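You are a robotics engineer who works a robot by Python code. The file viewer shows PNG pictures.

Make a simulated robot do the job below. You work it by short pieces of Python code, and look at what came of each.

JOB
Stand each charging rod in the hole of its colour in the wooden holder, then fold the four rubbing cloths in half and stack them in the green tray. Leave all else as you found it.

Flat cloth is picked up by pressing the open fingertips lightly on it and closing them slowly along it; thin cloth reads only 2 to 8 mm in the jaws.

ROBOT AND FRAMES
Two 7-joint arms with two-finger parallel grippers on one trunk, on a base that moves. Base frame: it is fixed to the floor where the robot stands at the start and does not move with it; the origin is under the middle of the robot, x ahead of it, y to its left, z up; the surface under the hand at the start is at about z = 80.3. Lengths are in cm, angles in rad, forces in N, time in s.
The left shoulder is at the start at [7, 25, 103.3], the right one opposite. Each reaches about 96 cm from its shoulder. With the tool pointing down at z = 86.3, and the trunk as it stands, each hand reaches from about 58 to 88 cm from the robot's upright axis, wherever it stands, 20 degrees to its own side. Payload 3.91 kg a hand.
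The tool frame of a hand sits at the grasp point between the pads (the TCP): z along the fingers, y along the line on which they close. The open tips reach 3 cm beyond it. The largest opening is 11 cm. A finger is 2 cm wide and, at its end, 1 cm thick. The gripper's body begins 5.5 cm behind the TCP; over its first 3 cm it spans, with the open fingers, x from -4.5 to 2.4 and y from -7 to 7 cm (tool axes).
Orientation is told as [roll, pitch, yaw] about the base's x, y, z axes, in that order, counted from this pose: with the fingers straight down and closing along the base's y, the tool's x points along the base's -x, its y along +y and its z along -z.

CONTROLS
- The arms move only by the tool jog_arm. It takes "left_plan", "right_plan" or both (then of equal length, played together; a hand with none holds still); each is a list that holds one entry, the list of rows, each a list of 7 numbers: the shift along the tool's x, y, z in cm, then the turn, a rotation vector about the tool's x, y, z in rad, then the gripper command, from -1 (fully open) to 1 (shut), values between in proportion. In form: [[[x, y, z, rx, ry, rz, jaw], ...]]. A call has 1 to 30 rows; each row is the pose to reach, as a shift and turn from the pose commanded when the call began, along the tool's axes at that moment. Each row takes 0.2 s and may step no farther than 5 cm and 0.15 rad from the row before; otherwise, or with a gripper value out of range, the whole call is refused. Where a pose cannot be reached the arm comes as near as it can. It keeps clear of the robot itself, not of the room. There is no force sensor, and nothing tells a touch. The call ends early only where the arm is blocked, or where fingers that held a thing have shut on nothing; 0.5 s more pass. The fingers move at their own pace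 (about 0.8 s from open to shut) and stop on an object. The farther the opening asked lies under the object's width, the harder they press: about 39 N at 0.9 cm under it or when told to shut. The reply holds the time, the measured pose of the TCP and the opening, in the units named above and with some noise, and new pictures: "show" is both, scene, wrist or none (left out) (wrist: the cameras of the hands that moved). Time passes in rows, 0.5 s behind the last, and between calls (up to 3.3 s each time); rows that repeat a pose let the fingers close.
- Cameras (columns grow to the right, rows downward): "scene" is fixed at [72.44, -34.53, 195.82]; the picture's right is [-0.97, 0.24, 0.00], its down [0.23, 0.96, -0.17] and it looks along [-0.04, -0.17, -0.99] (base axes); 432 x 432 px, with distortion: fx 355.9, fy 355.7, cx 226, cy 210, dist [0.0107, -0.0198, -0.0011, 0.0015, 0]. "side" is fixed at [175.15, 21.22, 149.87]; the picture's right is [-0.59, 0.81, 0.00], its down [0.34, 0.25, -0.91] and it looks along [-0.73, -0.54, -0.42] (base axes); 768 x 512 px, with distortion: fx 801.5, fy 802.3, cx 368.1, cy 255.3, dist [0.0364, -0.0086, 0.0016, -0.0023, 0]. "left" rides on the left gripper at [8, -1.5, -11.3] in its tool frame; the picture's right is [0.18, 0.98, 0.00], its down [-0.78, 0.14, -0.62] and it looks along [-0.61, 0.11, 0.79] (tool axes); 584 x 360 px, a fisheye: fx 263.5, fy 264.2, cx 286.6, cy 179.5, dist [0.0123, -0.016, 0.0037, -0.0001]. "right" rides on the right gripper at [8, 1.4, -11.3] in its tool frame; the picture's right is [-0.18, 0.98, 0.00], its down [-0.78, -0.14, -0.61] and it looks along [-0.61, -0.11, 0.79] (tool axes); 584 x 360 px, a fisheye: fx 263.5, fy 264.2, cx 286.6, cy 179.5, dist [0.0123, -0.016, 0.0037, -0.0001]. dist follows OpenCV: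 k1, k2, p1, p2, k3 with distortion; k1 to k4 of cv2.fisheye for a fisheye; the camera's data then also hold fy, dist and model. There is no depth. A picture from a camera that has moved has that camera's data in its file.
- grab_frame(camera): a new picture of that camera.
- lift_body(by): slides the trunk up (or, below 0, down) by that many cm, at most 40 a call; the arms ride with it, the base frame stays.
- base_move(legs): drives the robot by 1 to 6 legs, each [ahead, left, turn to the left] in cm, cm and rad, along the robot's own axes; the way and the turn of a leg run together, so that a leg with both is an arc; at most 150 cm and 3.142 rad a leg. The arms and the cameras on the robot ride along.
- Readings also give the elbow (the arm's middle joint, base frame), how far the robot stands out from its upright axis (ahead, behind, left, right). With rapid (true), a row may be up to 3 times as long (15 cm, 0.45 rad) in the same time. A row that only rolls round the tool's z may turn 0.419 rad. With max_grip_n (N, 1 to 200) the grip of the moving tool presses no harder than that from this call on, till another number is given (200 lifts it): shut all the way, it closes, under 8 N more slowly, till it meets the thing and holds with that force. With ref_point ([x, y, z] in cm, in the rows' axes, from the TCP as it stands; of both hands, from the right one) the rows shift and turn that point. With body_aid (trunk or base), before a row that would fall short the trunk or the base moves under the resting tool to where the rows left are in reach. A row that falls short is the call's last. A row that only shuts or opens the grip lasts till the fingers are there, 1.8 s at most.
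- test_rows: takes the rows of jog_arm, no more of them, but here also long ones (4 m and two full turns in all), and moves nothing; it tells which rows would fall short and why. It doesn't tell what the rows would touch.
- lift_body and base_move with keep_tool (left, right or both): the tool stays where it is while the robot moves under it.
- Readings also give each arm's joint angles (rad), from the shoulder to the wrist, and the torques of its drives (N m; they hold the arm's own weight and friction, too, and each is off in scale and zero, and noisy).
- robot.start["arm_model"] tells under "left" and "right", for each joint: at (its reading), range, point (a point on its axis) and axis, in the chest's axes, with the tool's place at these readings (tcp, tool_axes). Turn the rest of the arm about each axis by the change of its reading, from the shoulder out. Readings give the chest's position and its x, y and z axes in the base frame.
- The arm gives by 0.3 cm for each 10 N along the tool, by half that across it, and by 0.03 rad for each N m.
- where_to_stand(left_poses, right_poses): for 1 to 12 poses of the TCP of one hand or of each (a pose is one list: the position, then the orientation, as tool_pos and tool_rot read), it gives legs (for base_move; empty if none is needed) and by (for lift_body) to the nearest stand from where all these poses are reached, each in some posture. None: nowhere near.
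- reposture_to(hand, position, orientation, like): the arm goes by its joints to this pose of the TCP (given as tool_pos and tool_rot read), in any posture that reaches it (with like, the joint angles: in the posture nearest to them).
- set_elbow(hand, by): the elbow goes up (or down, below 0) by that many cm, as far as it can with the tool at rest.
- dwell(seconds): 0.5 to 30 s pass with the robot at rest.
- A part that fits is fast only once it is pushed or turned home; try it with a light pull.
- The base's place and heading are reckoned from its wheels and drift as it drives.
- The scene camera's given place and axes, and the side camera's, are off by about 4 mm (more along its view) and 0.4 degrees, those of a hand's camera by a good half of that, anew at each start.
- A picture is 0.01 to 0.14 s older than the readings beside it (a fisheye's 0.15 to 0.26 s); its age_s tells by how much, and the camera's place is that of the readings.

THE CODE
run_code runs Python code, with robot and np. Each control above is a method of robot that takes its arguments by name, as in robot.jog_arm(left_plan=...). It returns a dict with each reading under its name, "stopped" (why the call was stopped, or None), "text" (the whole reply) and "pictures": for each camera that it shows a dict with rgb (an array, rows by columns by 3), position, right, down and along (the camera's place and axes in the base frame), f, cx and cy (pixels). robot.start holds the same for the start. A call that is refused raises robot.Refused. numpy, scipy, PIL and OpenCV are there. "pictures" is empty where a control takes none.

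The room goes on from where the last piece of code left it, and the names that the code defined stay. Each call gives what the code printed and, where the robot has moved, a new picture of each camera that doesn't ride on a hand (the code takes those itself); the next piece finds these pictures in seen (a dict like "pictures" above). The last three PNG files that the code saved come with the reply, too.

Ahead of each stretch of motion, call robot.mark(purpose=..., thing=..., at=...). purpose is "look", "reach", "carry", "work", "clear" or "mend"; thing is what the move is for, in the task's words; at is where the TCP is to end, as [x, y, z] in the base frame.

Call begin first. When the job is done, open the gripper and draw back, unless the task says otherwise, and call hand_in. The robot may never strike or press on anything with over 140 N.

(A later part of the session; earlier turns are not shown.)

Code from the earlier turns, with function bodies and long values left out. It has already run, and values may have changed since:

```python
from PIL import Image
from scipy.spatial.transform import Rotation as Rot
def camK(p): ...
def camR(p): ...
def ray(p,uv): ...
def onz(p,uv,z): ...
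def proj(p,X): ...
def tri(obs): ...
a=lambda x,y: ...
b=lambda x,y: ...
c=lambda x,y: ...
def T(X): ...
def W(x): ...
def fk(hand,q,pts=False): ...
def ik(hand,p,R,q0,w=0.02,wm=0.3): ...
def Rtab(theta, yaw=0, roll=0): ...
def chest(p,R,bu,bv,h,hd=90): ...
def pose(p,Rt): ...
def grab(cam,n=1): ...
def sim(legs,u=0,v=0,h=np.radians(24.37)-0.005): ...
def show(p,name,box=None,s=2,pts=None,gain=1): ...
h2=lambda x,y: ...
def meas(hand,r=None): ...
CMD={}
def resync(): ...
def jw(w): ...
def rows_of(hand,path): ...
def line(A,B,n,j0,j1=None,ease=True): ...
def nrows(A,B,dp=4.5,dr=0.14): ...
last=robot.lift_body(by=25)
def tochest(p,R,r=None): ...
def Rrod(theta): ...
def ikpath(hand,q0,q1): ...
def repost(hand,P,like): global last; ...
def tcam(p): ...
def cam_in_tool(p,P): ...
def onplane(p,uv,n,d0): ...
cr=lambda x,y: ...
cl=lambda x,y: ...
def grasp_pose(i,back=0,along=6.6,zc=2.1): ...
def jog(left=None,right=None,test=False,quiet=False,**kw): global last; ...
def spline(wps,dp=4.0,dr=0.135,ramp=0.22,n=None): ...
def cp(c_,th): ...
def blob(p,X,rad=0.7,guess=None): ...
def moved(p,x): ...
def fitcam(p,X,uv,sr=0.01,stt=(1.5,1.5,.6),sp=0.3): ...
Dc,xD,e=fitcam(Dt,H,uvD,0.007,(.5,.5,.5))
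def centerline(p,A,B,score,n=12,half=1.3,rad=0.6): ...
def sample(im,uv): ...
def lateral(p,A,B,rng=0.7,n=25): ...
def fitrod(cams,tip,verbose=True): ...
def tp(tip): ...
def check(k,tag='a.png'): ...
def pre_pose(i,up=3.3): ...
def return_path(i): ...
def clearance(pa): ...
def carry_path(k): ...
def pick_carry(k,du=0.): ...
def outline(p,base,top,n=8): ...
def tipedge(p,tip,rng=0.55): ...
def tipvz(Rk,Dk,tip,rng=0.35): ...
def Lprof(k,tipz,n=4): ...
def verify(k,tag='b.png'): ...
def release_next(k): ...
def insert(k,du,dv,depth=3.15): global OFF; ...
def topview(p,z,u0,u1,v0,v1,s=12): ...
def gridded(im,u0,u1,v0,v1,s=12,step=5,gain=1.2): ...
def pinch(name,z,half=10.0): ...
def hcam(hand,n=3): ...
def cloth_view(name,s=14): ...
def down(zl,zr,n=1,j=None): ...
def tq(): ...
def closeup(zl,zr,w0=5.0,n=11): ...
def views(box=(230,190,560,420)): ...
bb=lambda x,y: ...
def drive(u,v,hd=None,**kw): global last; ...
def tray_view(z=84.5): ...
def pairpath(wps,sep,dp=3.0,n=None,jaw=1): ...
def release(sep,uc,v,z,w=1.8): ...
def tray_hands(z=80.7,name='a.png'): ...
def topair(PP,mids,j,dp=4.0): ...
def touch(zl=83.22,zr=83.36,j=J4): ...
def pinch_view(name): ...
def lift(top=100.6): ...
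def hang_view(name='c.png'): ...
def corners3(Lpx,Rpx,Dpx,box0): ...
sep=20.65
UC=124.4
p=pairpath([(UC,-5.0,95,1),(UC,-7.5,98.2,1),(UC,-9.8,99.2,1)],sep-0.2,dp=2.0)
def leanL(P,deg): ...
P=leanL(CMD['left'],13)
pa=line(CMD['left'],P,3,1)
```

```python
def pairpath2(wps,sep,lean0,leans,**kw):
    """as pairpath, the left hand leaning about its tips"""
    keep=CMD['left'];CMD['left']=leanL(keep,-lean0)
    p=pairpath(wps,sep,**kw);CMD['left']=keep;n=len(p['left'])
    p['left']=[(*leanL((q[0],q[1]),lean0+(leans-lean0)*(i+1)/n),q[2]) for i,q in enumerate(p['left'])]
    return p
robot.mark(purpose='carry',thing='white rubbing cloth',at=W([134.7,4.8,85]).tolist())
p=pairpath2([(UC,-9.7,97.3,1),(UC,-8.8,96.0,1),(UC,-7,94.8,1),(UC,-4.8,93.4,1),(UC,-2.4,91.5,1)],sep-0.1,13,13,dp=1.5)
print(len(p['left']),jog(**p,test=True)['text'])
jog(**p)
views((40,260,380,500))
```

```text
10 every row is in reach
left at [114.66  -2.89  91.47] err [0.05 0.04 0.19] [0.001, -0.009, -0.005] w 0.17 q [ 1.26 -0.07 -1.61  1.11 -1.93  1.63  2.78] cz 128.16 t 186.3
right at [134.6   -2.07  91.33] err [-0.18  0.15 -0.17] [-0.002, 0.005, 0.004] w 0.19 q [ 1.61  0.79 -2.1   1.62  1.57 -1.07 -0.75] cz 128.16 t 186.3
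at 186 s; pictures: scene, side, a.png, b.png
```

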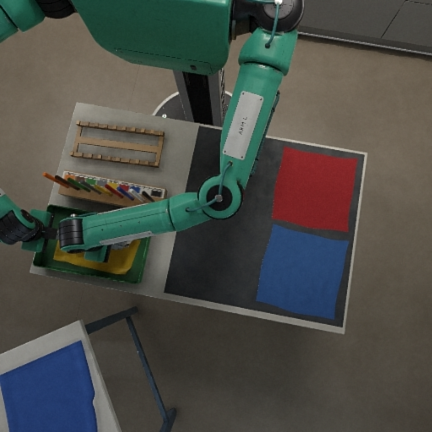

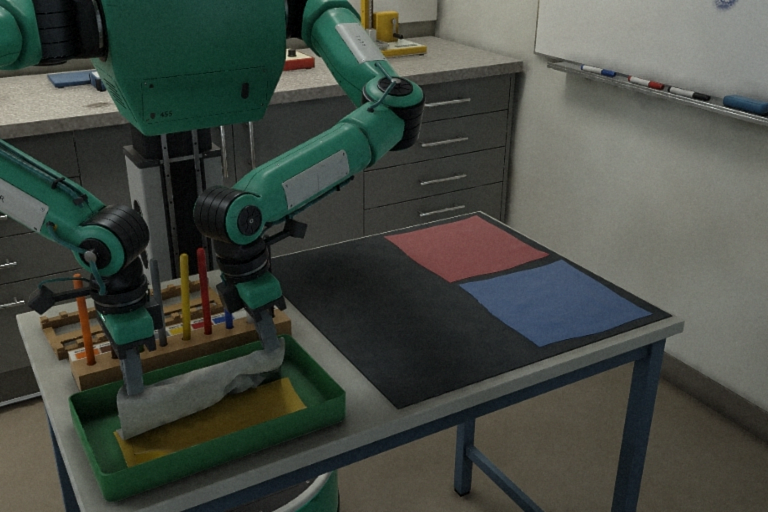

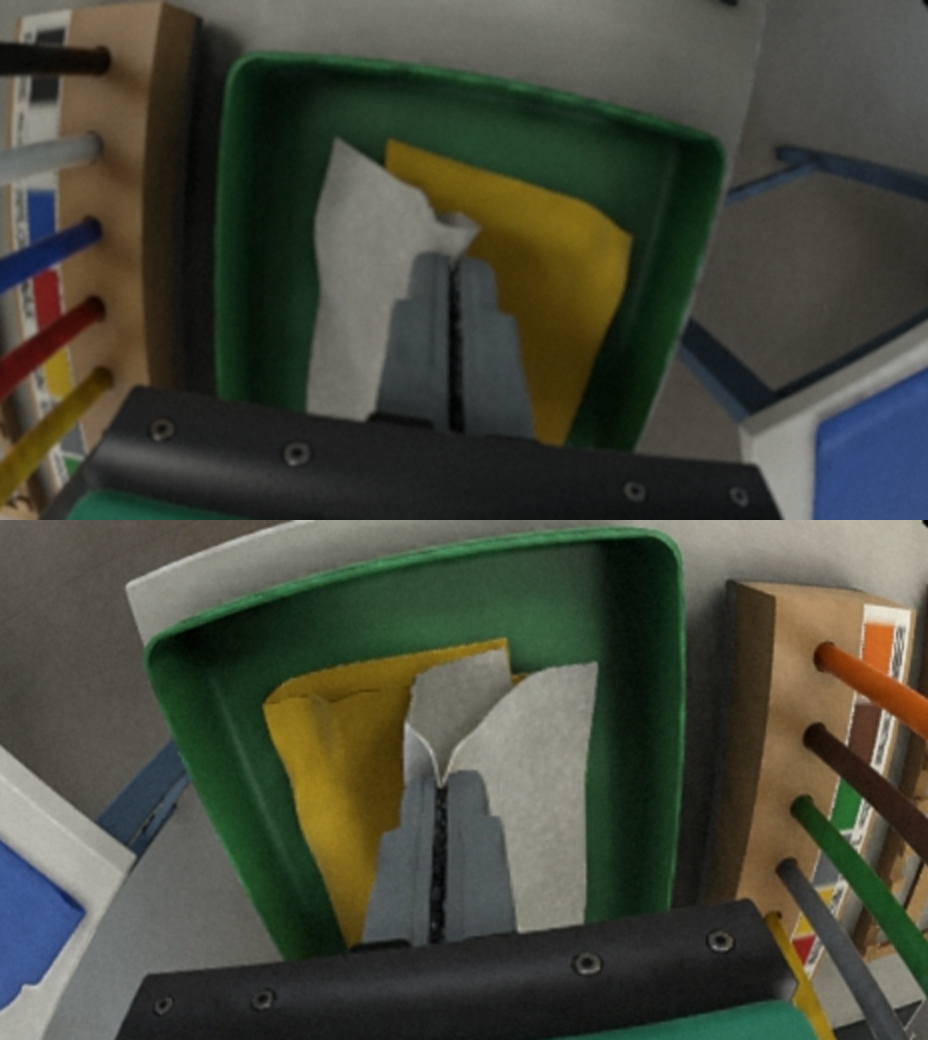

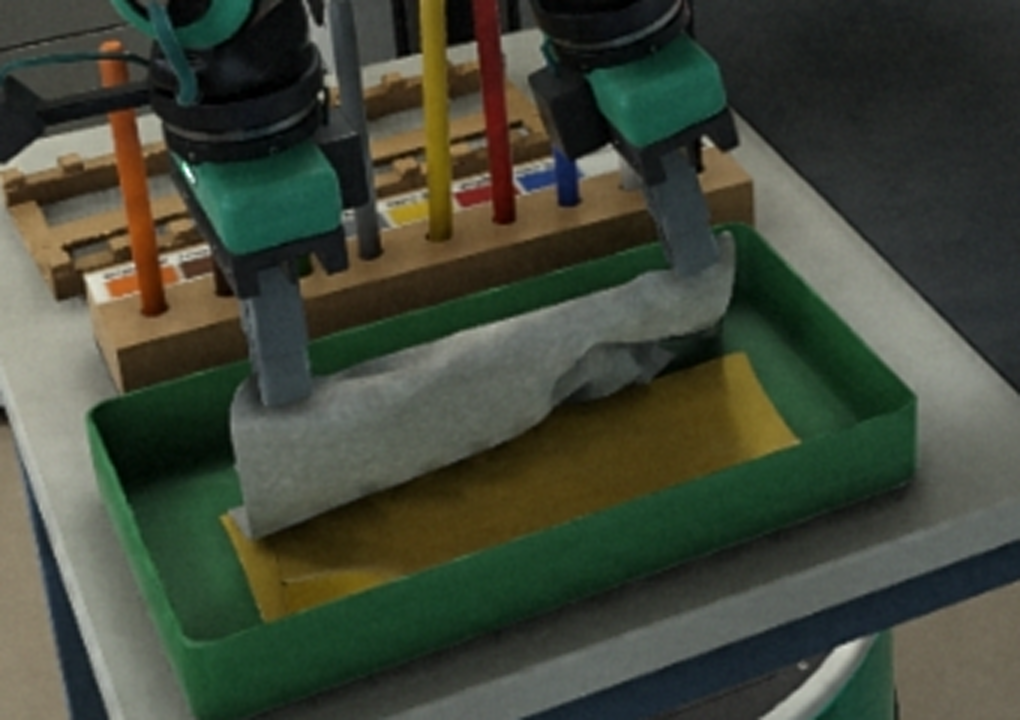

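```python
Dk=moved(tcam(grab('side',8)),xD)
q=dict(Dk);q['rgb']=(255*(Dk['rgbf']/255)**0.55).astype(np.uint8)
show(q,'a.png',(190,335,310,415),11)
print(onz(Dk,[(40+650/3,260+380/3),(40+715/3,260+355/3),(40+560/3,260+405/3)],81.2))
p=pairpath2([(UC,0.8,89.0,1),(UC,3.5,86.7,1),(UC,5.3,85.3,1)],sep-0.1,13,8,dp=1.5)
print(len(p['left']),jog(**p,test=True)['text'])
```

```text
[[114.7   -5.58  81.2 ]
 [110.99  -6.04  81.2 ]
 [119.34  -5.75  81.2 ]]
9 every row is in reach
at 186 s; pictures: scene, side, a.png
```

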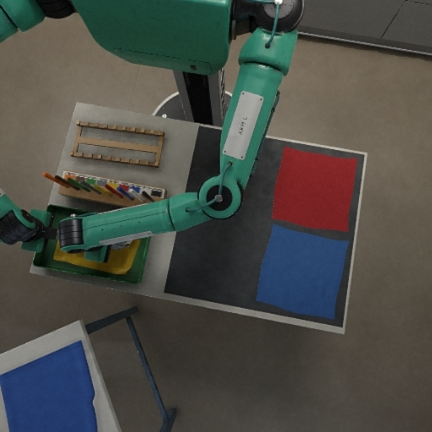

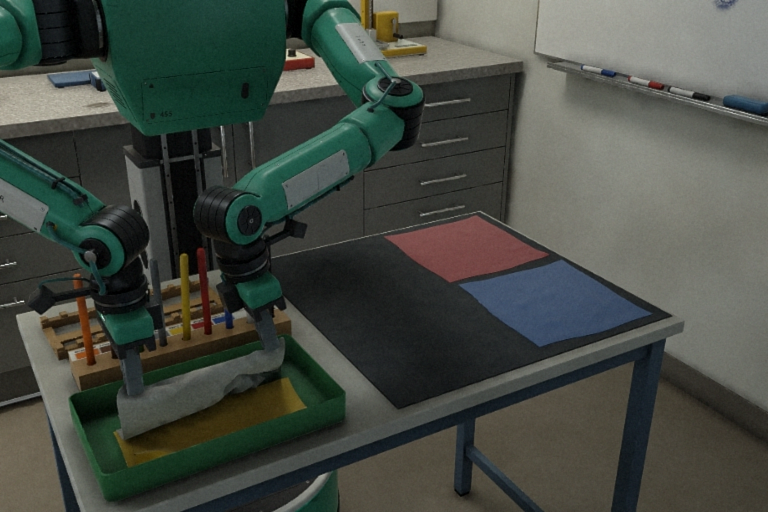

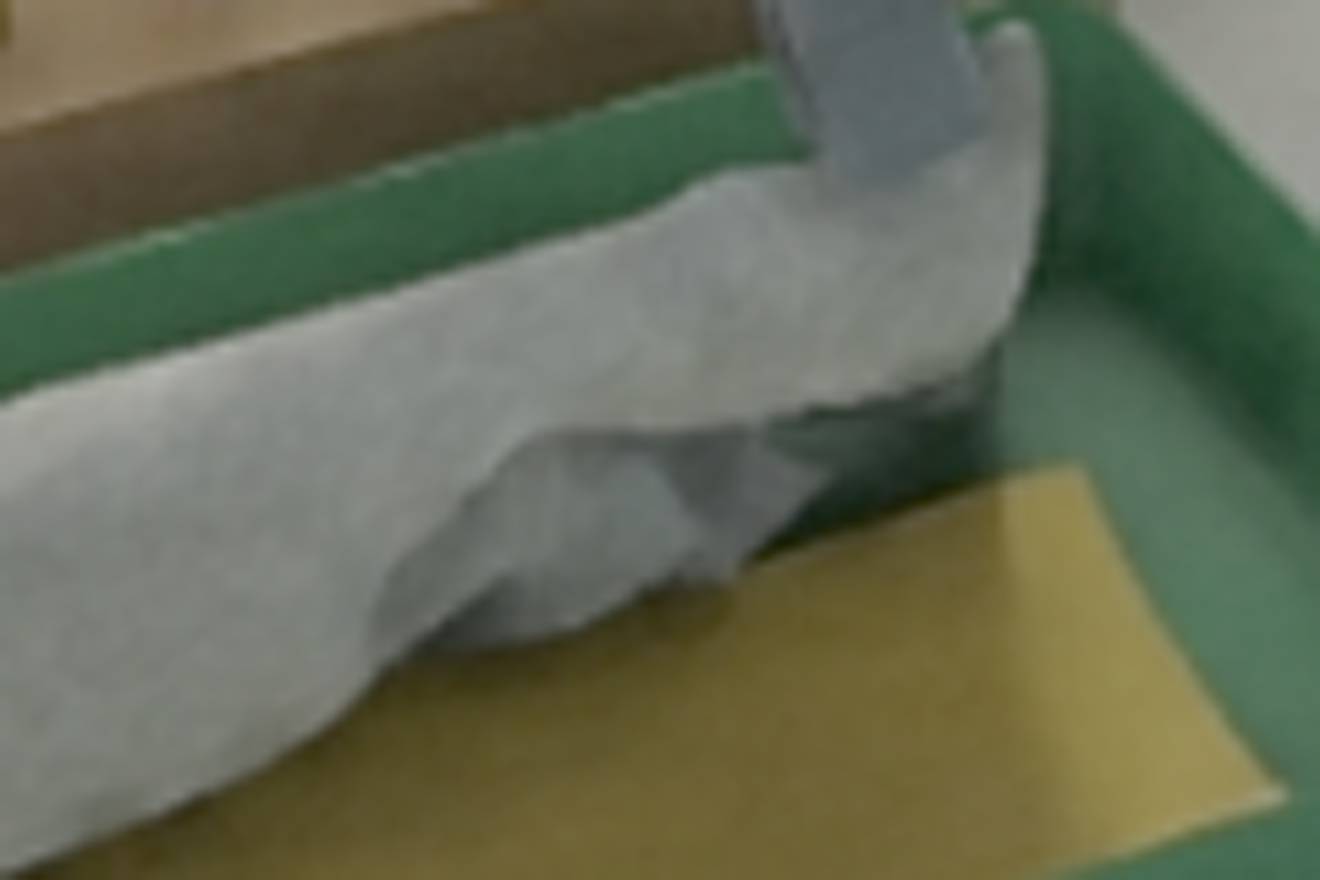

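```python
p=pairpath2([(UC+0.3,0.9,89.6,1),(UC+0.7,3.6,87.6,1)],sep-0.1,13,12,dp=1.3)
print(len(p['left']),jog(**p,test=True)['text'])
jog(**p)
views((40,280,380,500))
Dk=moved(tcam(grab('side',8)),xD)
q=dict(Dk);q['rgb']=(255*(Dk['rgbf']/255)**0.55).astype(np.uint8)
show(q,'c.png',(200,350,320,430),11);0
```

```text
8 every row is in reach
left at [115.39   3.2   87.57] err [0.12 0.13 0.18] [0.003, -0.005, -0.003] w 0.17 q [ 1.23 -0.22 -1.62  0.7  -1.94  1.5   2.55] cz 128.35 t 188.4
right at [135.32   3.89  87.48] err [-0.15  0.12 -0.12] [-0.002, 0.003, 0.004] w 0.19 q [ 1.5   0.67 -2.06  1.33  1.65 -1.04 -0.92] cz 128.35 t 188.4
at 188 s; pictures: scene, side, a.png, b.png, c.png
```

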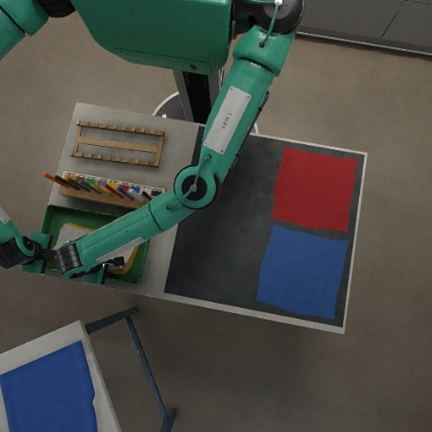

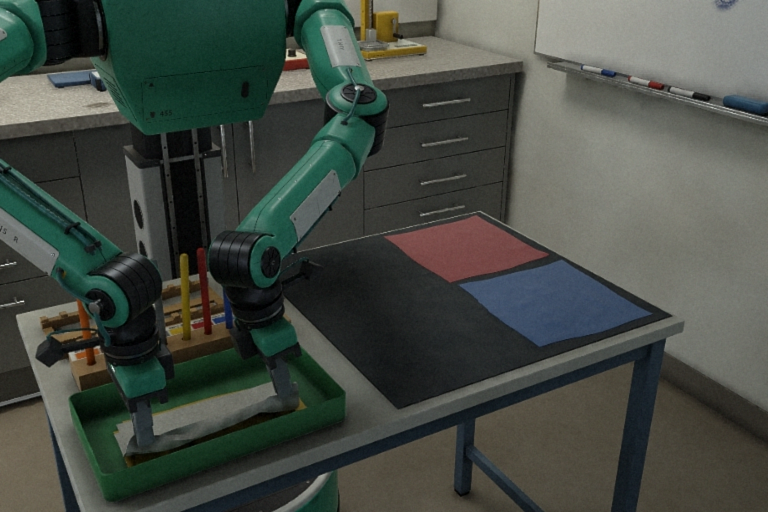

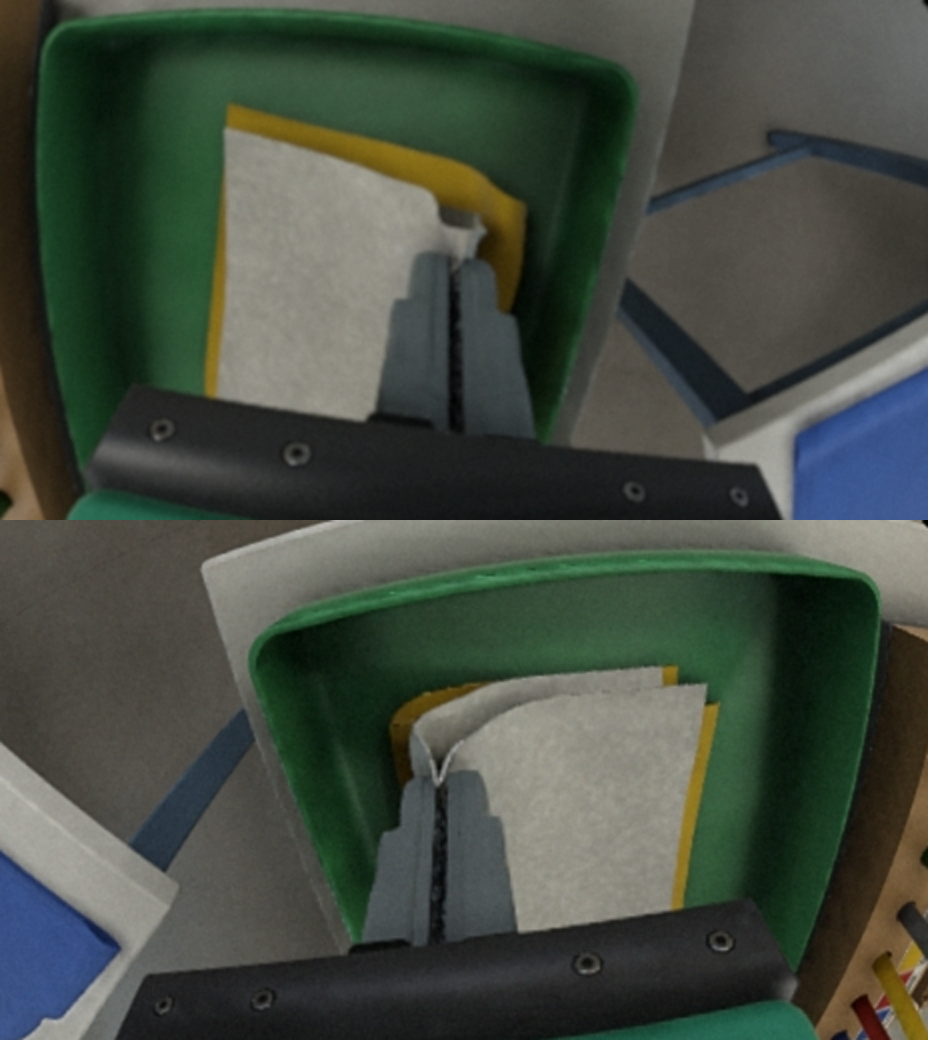

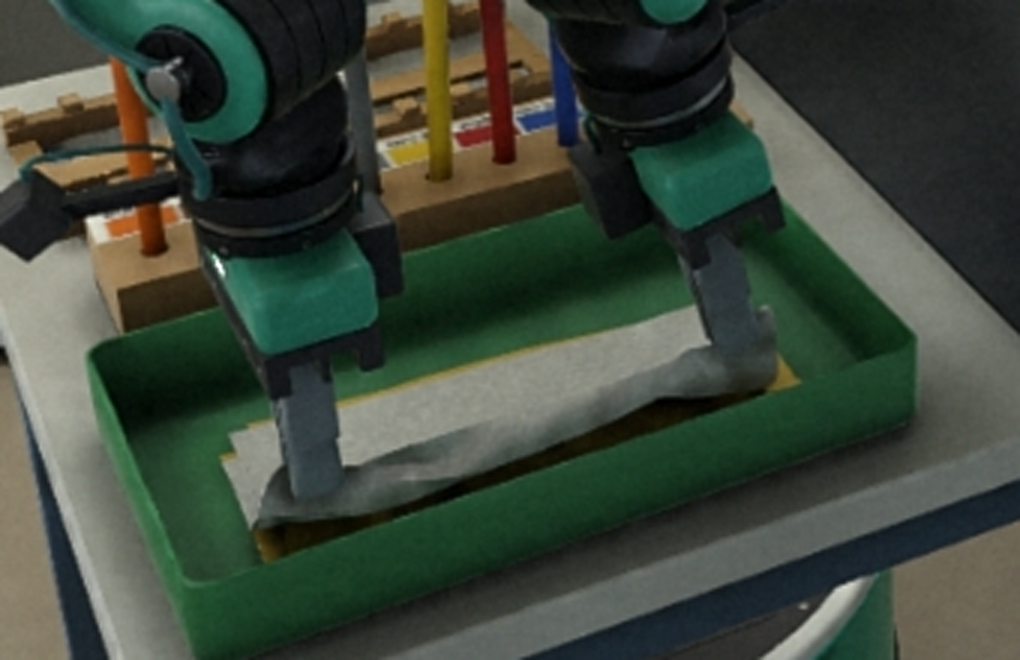

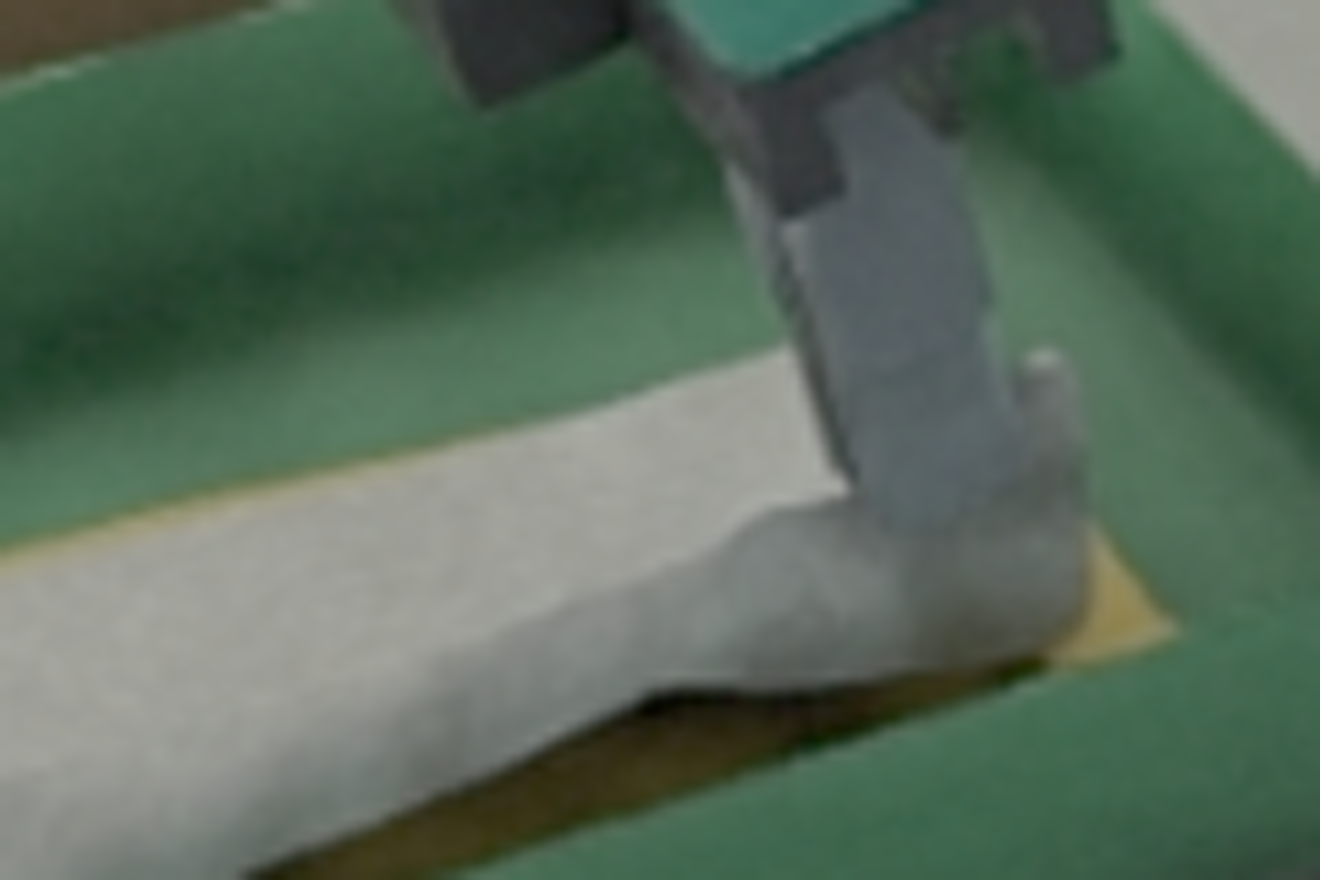

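```python
p=pairpath2([(UC+0.7,4.5,86.3,1),(UC+0.7,4.9,85.2,1)],sep-0.1,12,6,n=4)
jog(**p)
robot.mark(purpose='clear',thing='white rubbing cloth',at=W([134.9,4.7,90]).tolist())
jog(left=[(*CMD['left'],jw(1.8))]*2,right=[(*CMD['right'],jw(1.8))]*2,quiet=True)
p=pairpath2([(UC+0.7,5.0,87.6,1,jw(1.8)),(UC,4.0,90.6,1,jw(1.8))],sep-0.1,6,0,dp=2.5)
jog(**p)
views((40,280,380,500));tray_hands(81.2,'c.png')
```

```text
left at [115.14   4.43  85.19] err [0.14 0.06 0.15] [0.0, 0.001, -0.004] w 0.17 q [ 1.2  -0.21 -1.59  0.64 -1.92  1.4   2.48] cz 128.33 t 190.2
right at [135.32   5.22  85.08] err [-0.15  0.14 -0.12] [-0.002, 0.003, 0.006] w 0.19 q [ 1.46  0.62 -2.06  1.24  1.68 -1.01 -0.96] cz 128.33 t 190.2
left at [114.14   3.46  90.65] err [ 0.12 -0.01  0.2 ] [0.002, 0.002, -0.002] w 1.78 q [ 1.25 -0.05 -1.52  0.95 -1.88  1.43  2.58] cz 128.2 t 192.3
right at [134.63   4.3   90.45] err [-0.14  0.12 -0.15] [-0.002, 0.005, 0.004] w 1.79 q [ 1.57  0.67 -2.07  1.36  1.68 -1.07 -0.91] cz 128.2 t 192.3
at 192 s; pictures: scene, side, a.png, b.png, c.png
```

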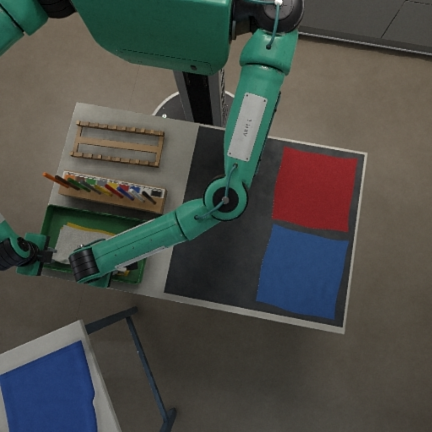

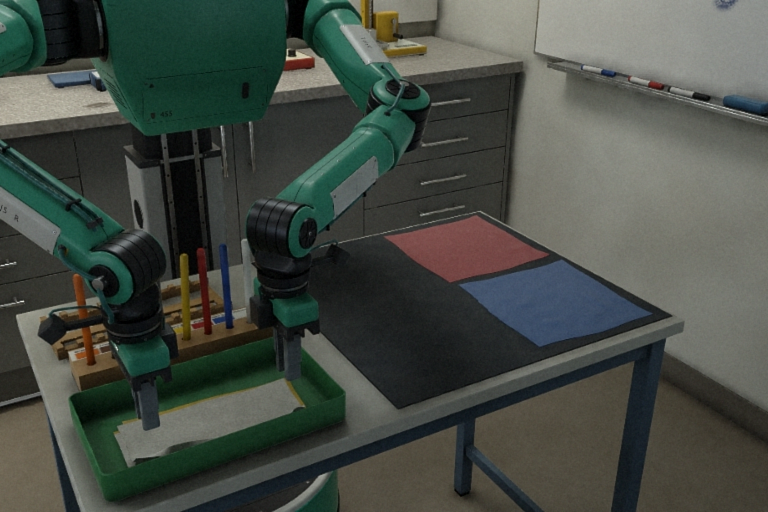

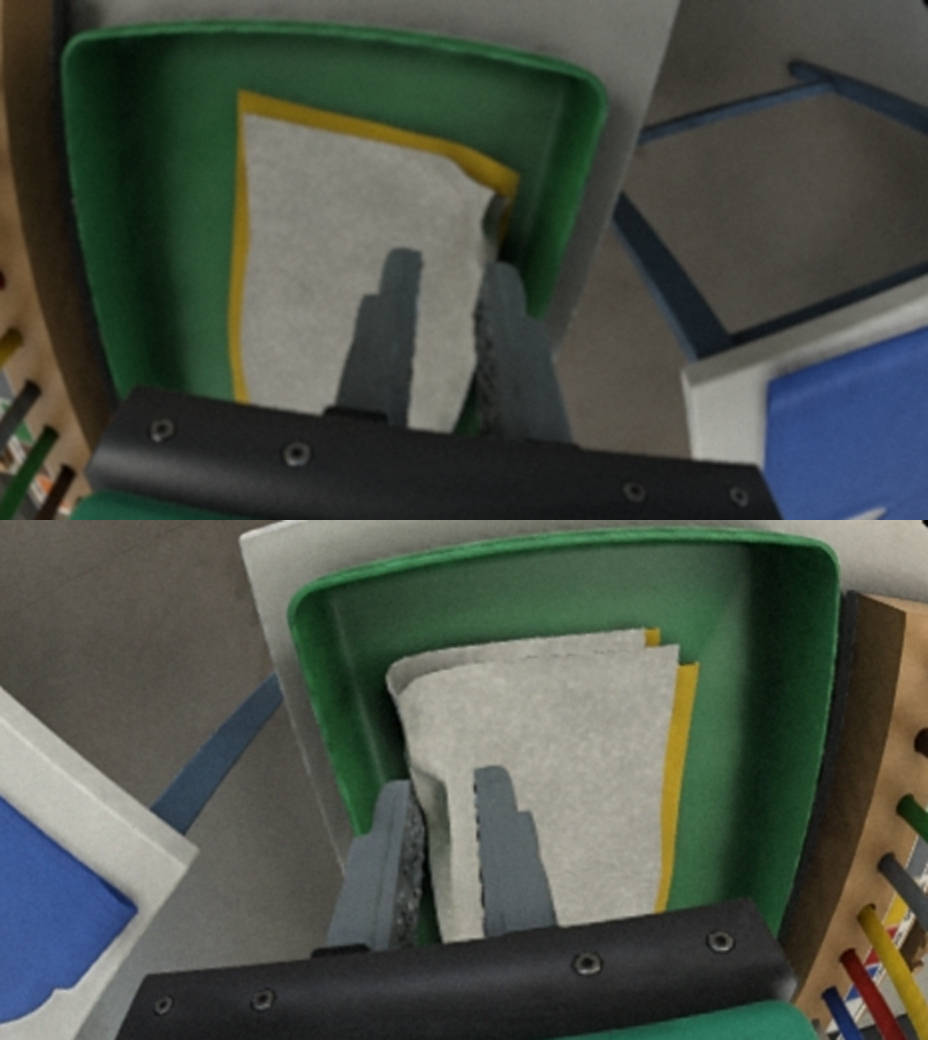

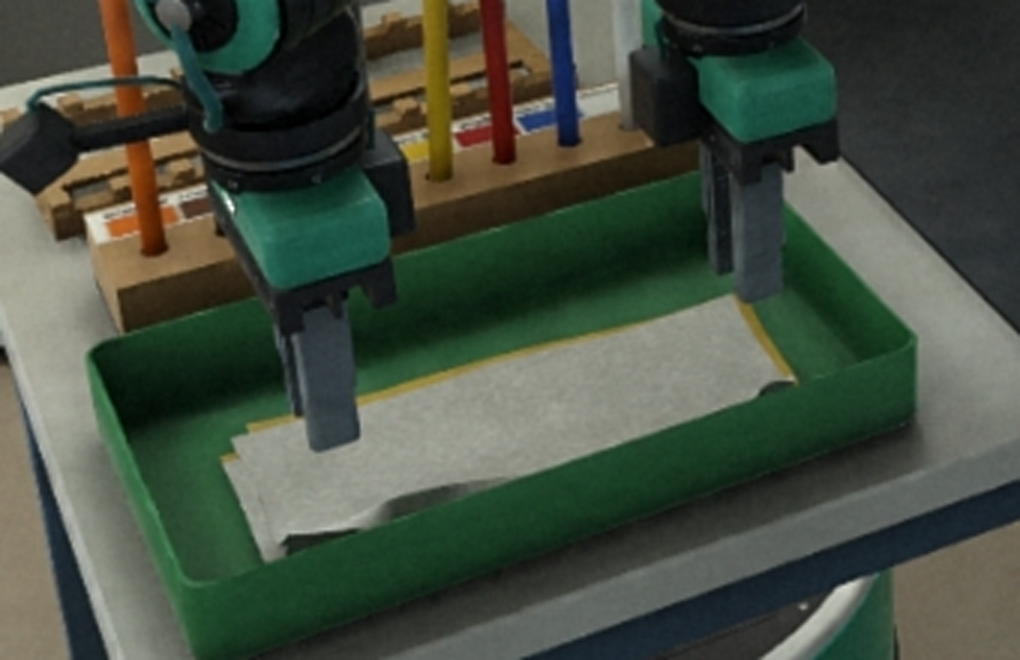

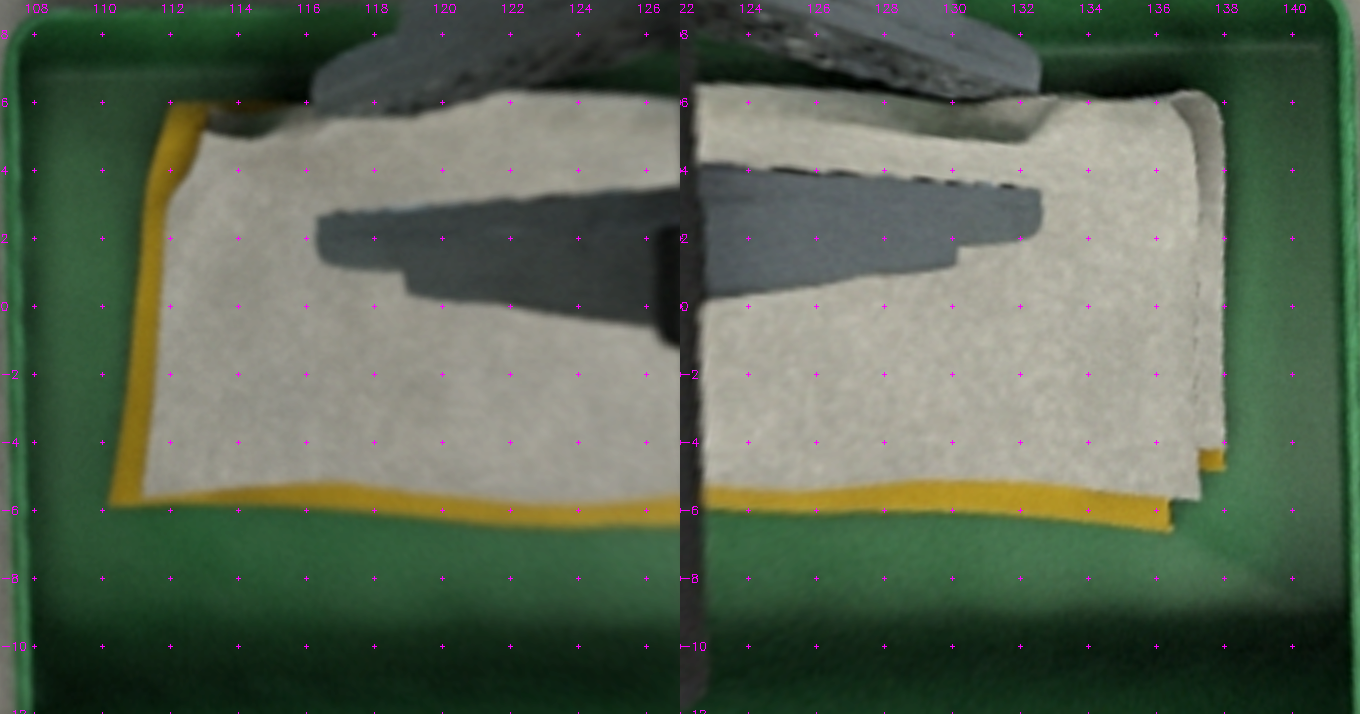

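```python
robot.mark(purpose='reach',thing='blue rubbing cloth',at=W(pinch('blue',83.4)['right'][0]).tolist())
drive(82,-64)
resync()
J3=jw(3.4)
PP=pinch('blue',88.5)
p=topair(PP,[(0.4,0.5,90.6),(0.85,0.3,89.8)],J3)
print(len(p['left']),jog(**p,test=True)['text'])
jog(**p)
cv_=cloth_view('blue')
s_=tcam(grab('scene',4));bx=(100,145,-25,13);Image.fromarray(gridded(topview(s_,81.2,*bx,s=20),*bx,s=20)).save('c.png')
```

```text
leg [-0.34 24.17  0.  ] base [ 81.84 -63.93] 91.3 None {} 194.5
   left [89.17  2.77 90.48] 1.78
   right [109.97   3.55  90.66] 1.79
13 every row is in reach
left at [47.58 -5.73 88.5 ] err [0.12 0.08 0.  ] [0.003, -0.002, 0.004] w 3.3 q [ 1.15  0.92 -1.5   1.63 -1.85  1.31  2.25] cz 128.19 t 198.4
right at [68.27 -6.14 88.45] err [ 0.03  0.   -0.05] [0.002, -0.004, -0.003] w 3.42 q [ 1.47 -0.09 -2.01  1.2   1.63 -1.13 -0.21] cz 128.19 t 198.4
at 198 s; pictures: scene, side, a.png, b.png, c.png
```

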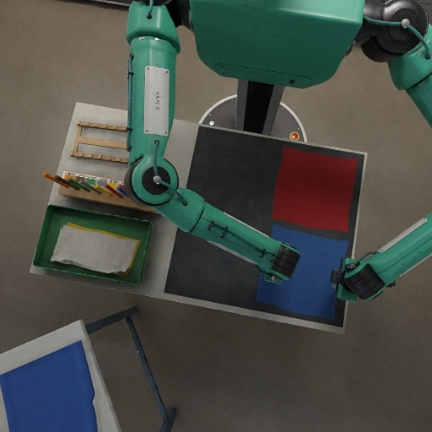

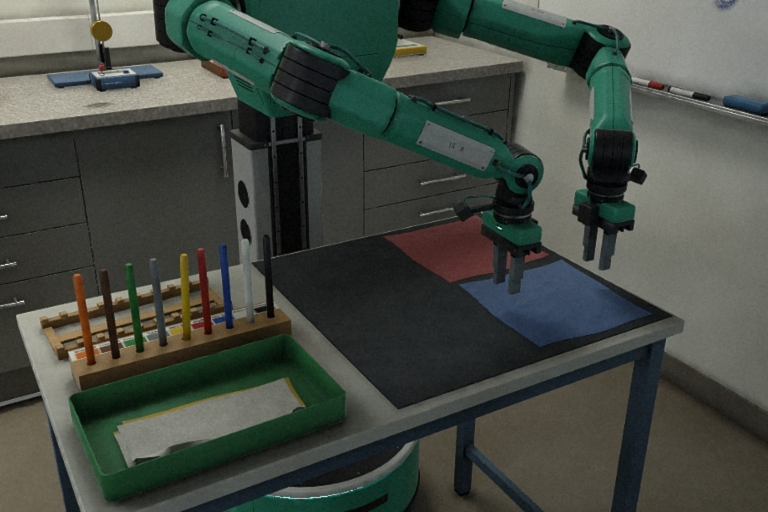

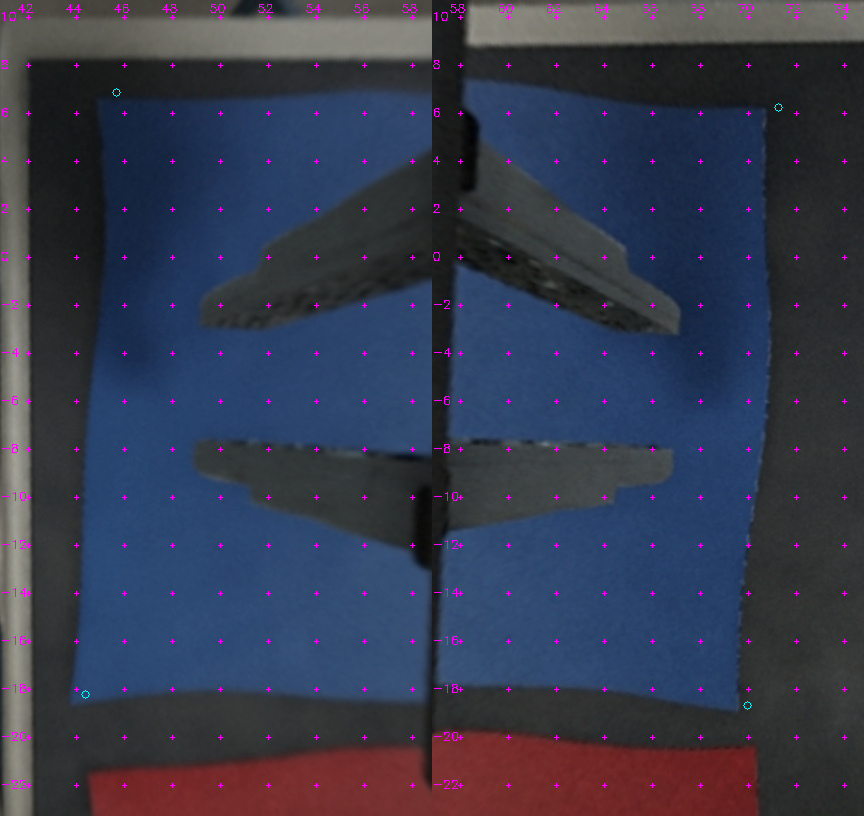

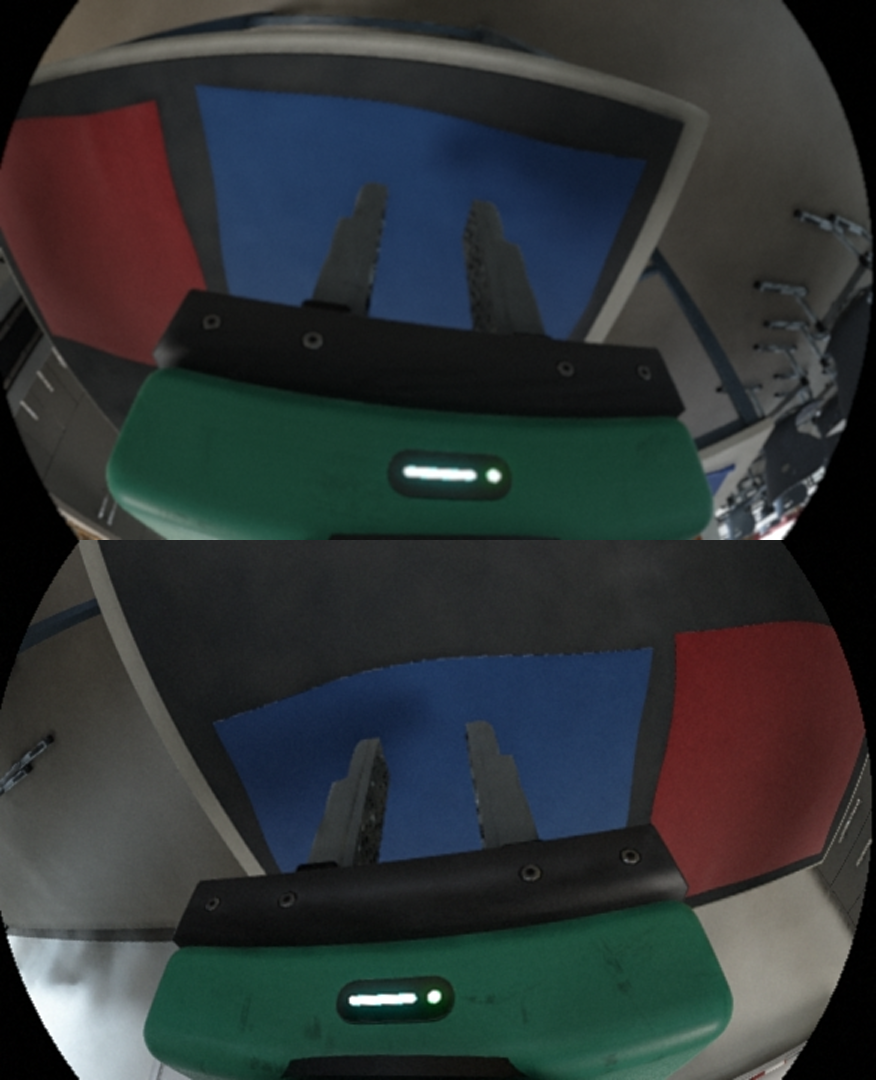

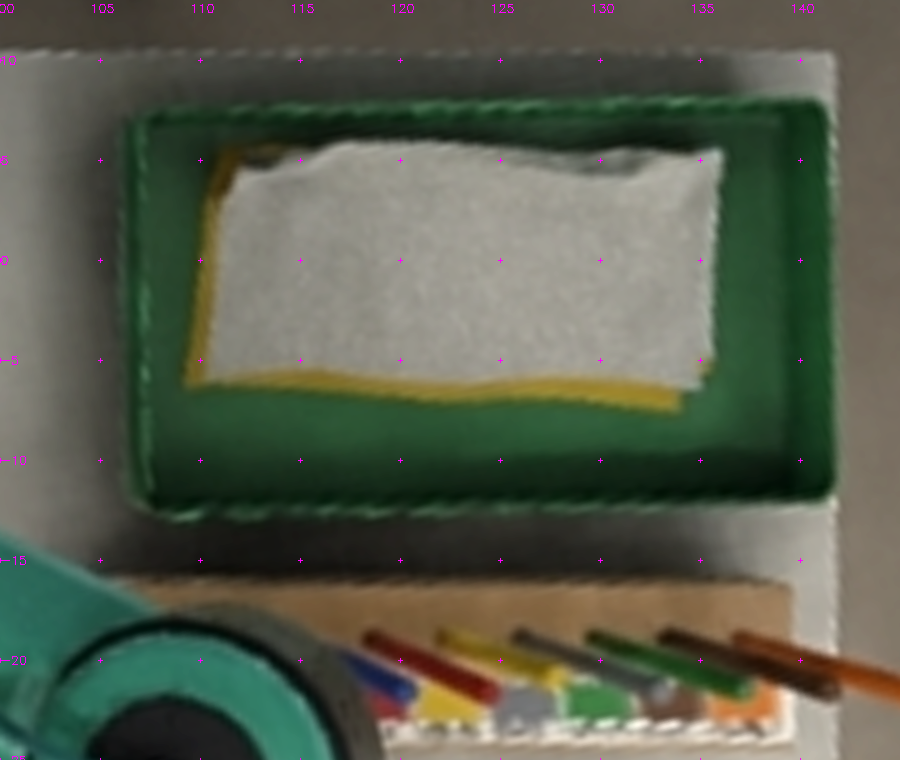

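```python
tgt={'left':np.array([46.95,-5.73]),'right':np.array([68.2,-6.55])}
RH={'left':Rtab(0,yaw=-92.6),'right':Rtab(0,yaw=87.4)}
touch(83.12,83.3,J3)
robot.mark(purpose='work',thing='blue rubbing cloth: pinch its middle line',at=W(np.r_[tgt['right'],83.4]).tolist())
def closew(ws,zl,zr):
    return jog(left=[(np.r_[tgt['left'],zl],RH['left'],jw(w)) for w in ws],right=[(np.r_[tgt['right'],zr],RH['right'],jw(w)) for w in ws],max_grip_n=30)
closew([3.0,2.6,2.2,1.8],83.12,83.3)
pinch_view('blue');views((430,230,690,380))
```

```text
left at [47.04 -5.62 83.37] err [0.09 0.11 0.25] [0.003, 0.002, 0.003] w 3.3 q [ 1.09  0.87 -1.55  1.54 -1.89  1.22  2.22] cz 128.26 t 199.9
right at [68.24 -6.46 83.57] err [0.04 0.09 0.27] [0.005, -0.002, -0.003] w 3.34 q [ 1.39 -0.12 -2.06  1.11  1.6  -1.07 -0.23] cz 128.26 t 199.9
   tq [15.95, 4.93, 9.15, 2.89, 0.23, -0.68, -0.07] [23.8, -0.93, 5.79, -1.2, -0.08, 0.23, -0.11]
left at [47.13 -5.61 83.37] err [0.18 0.12 0.25] [0.005, 0.002, 0.001] w 1.87 q [ 1.09  0.87 -1.55  1.54 -1.89  1.22  2.22] cz 128.25 t 201.7
right at [68.24 -6.48 83.57] err [0.04 0.07 0.27] [0.003, -0.002, -0.003] w 1.84 q [ 1.39 -0.12 -2.05  1.12  1.6  -1.08 -0.23] cz 128.25 t 201.7
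at 202 s; pictures: scene, side, c.png, a.png, b.png
```

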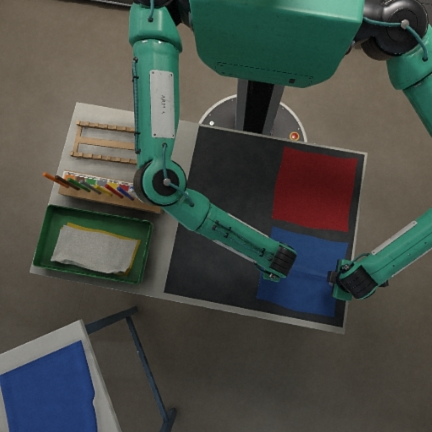

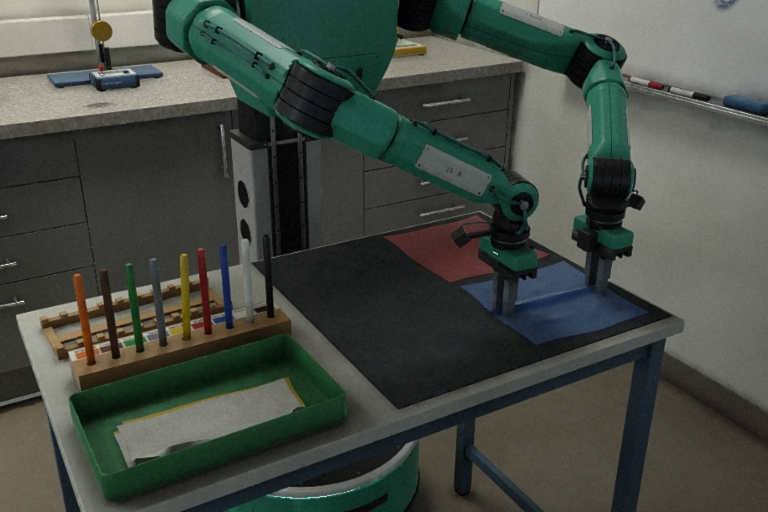

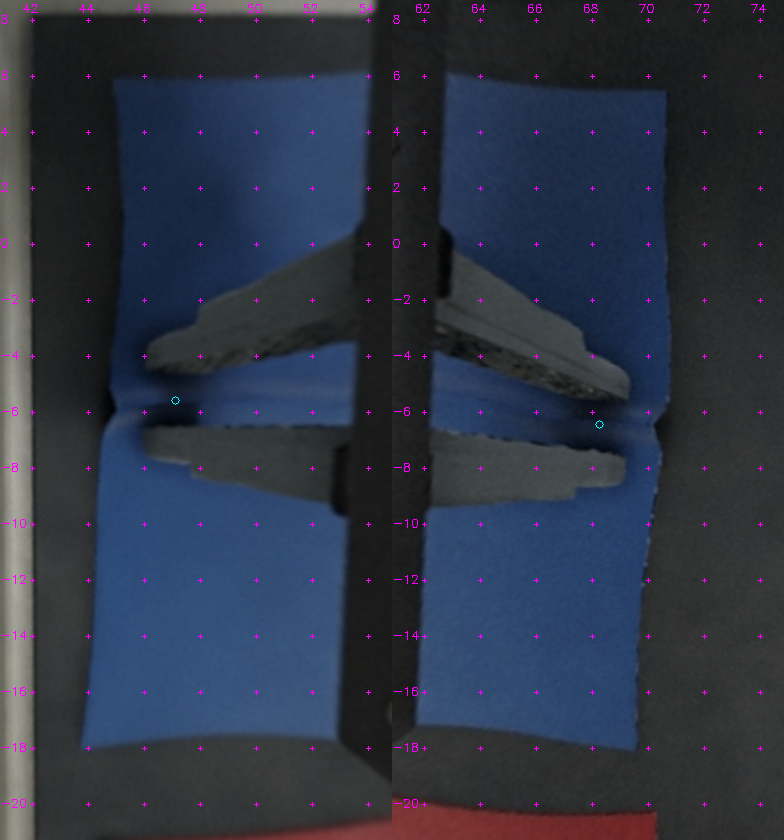

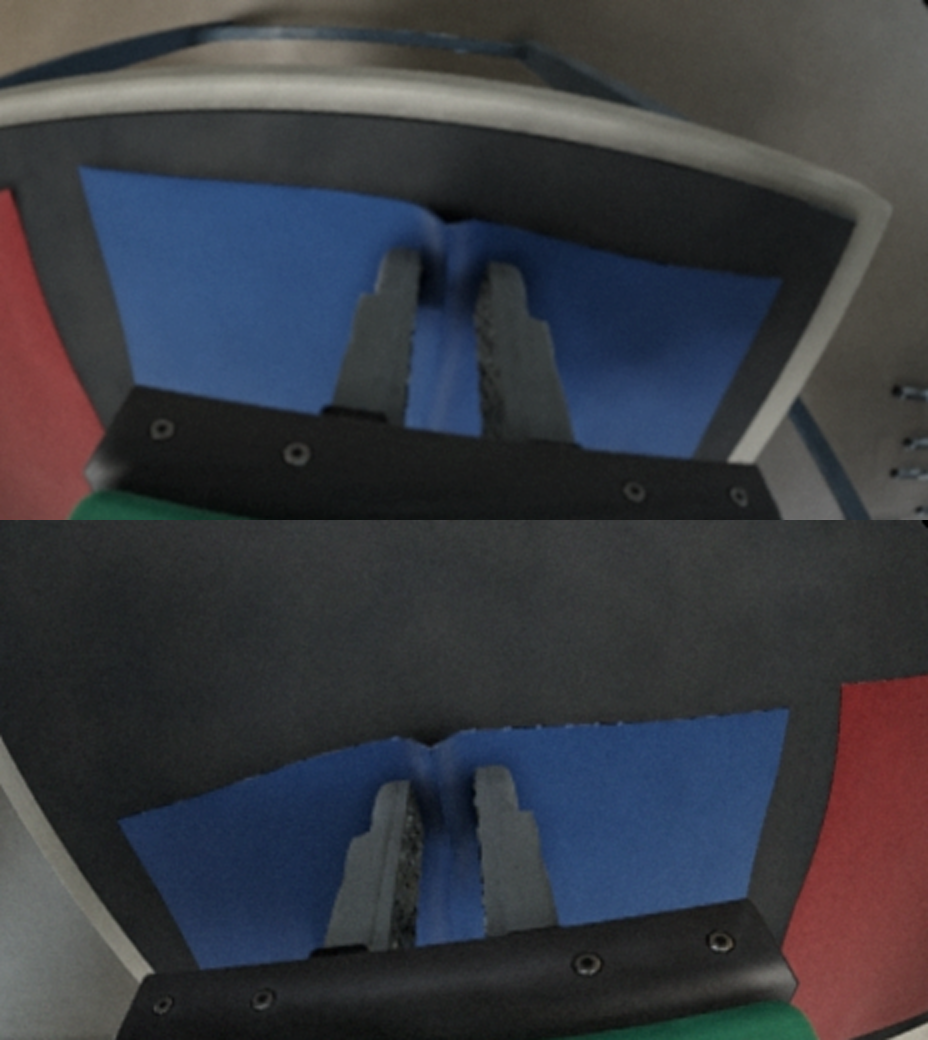

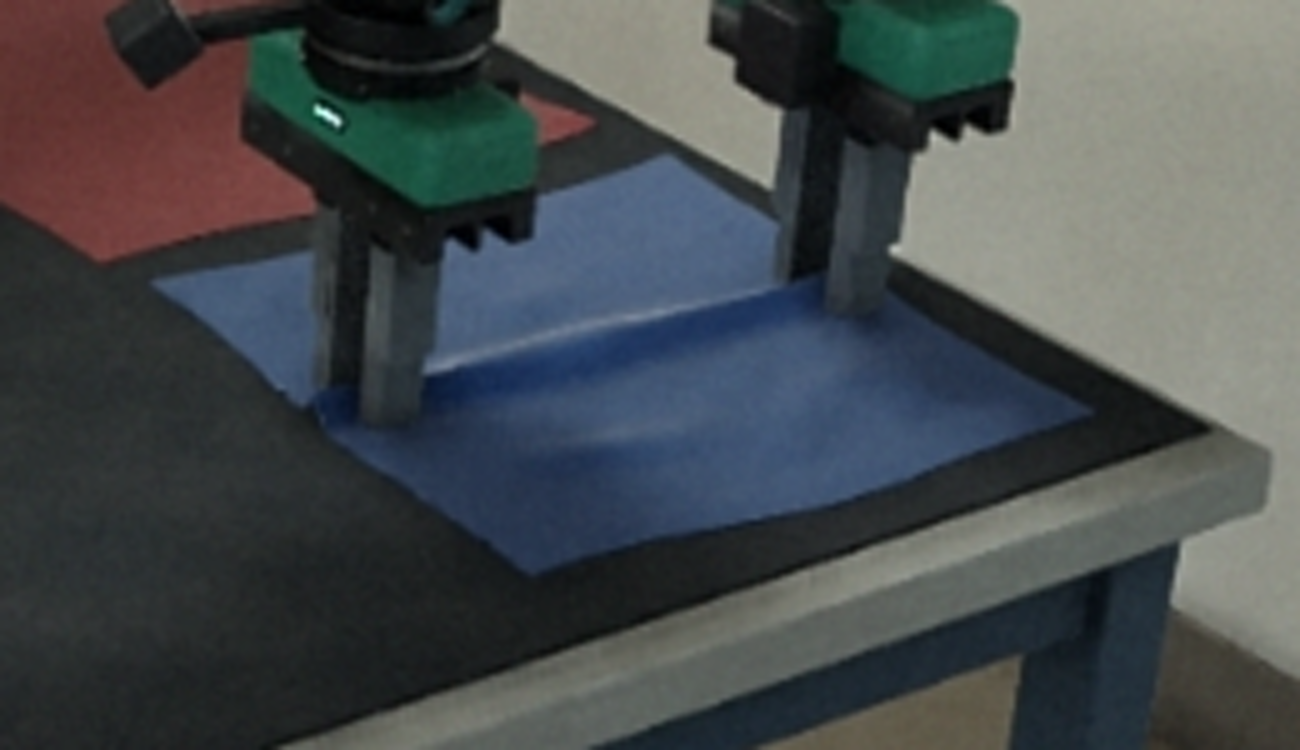

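```python
closew([1.4,1.0,0.5,0,0,0],83.12,83.3)
assert 0.08<last['left_gripper_width']<0.8 and 0.08<last['right_gripper_width']<0.8
pinch_view('blue');import shutil;shutil.copy('c.png','d.png')
robot.mark(purpose='work',thing='blue rubbing cloth: fold in half',at=W(np.r_[tgt['right'],101]).tolist())
dd_=(tgt['right']-tgt['left'])/np.linalg.norm(tgt['right']-tgt['left']);tgt['left']=tgt['left']+0.1*dd_;tgt['right']=tgt['right']-0.1*dd_
lift(101)
hang_view();views((430,130,690,380))
```

```text
left at [47.12 -5.62 83.37] err [0.17 0.11 0.25] [-0.0, -0.003, -0.002] w 0.22 q [ 1.09  0.87 -1.54  1.53 -1.88  1.22  2.21] cz 128.25 t 203.9
right at [68.26 -6.47 83.58] err [0.06 0.08 0.28] [0.003, 0.002, -0.004] w 0.23 q [ 1.39 -0.12 -2.05  1.12  1.6  -1.07 -0.23] cz 128.25 t 203.9
left at [ 47.16  -5.7  100.86] err [0.11 0.04 0.01] [-0.001, -0.005, -0.0] w 0.22 q [ 1.32  0.98 -1.45  1.74 -1.72  1.51  2.26] cz 128.21 t 206.3
right at [ 68.19  -6.55 100.93] err [ 0.09 -0.   -0.07] [0.002, -0.003, -0.006] w 0.23 q [ 1.66 -0.03 -1.9   1.34  1.73 -1.27 -0.16] cz 128.21 t 206.3
at 208 s; pictures: scene, side, c.png, a.png, b.png
```

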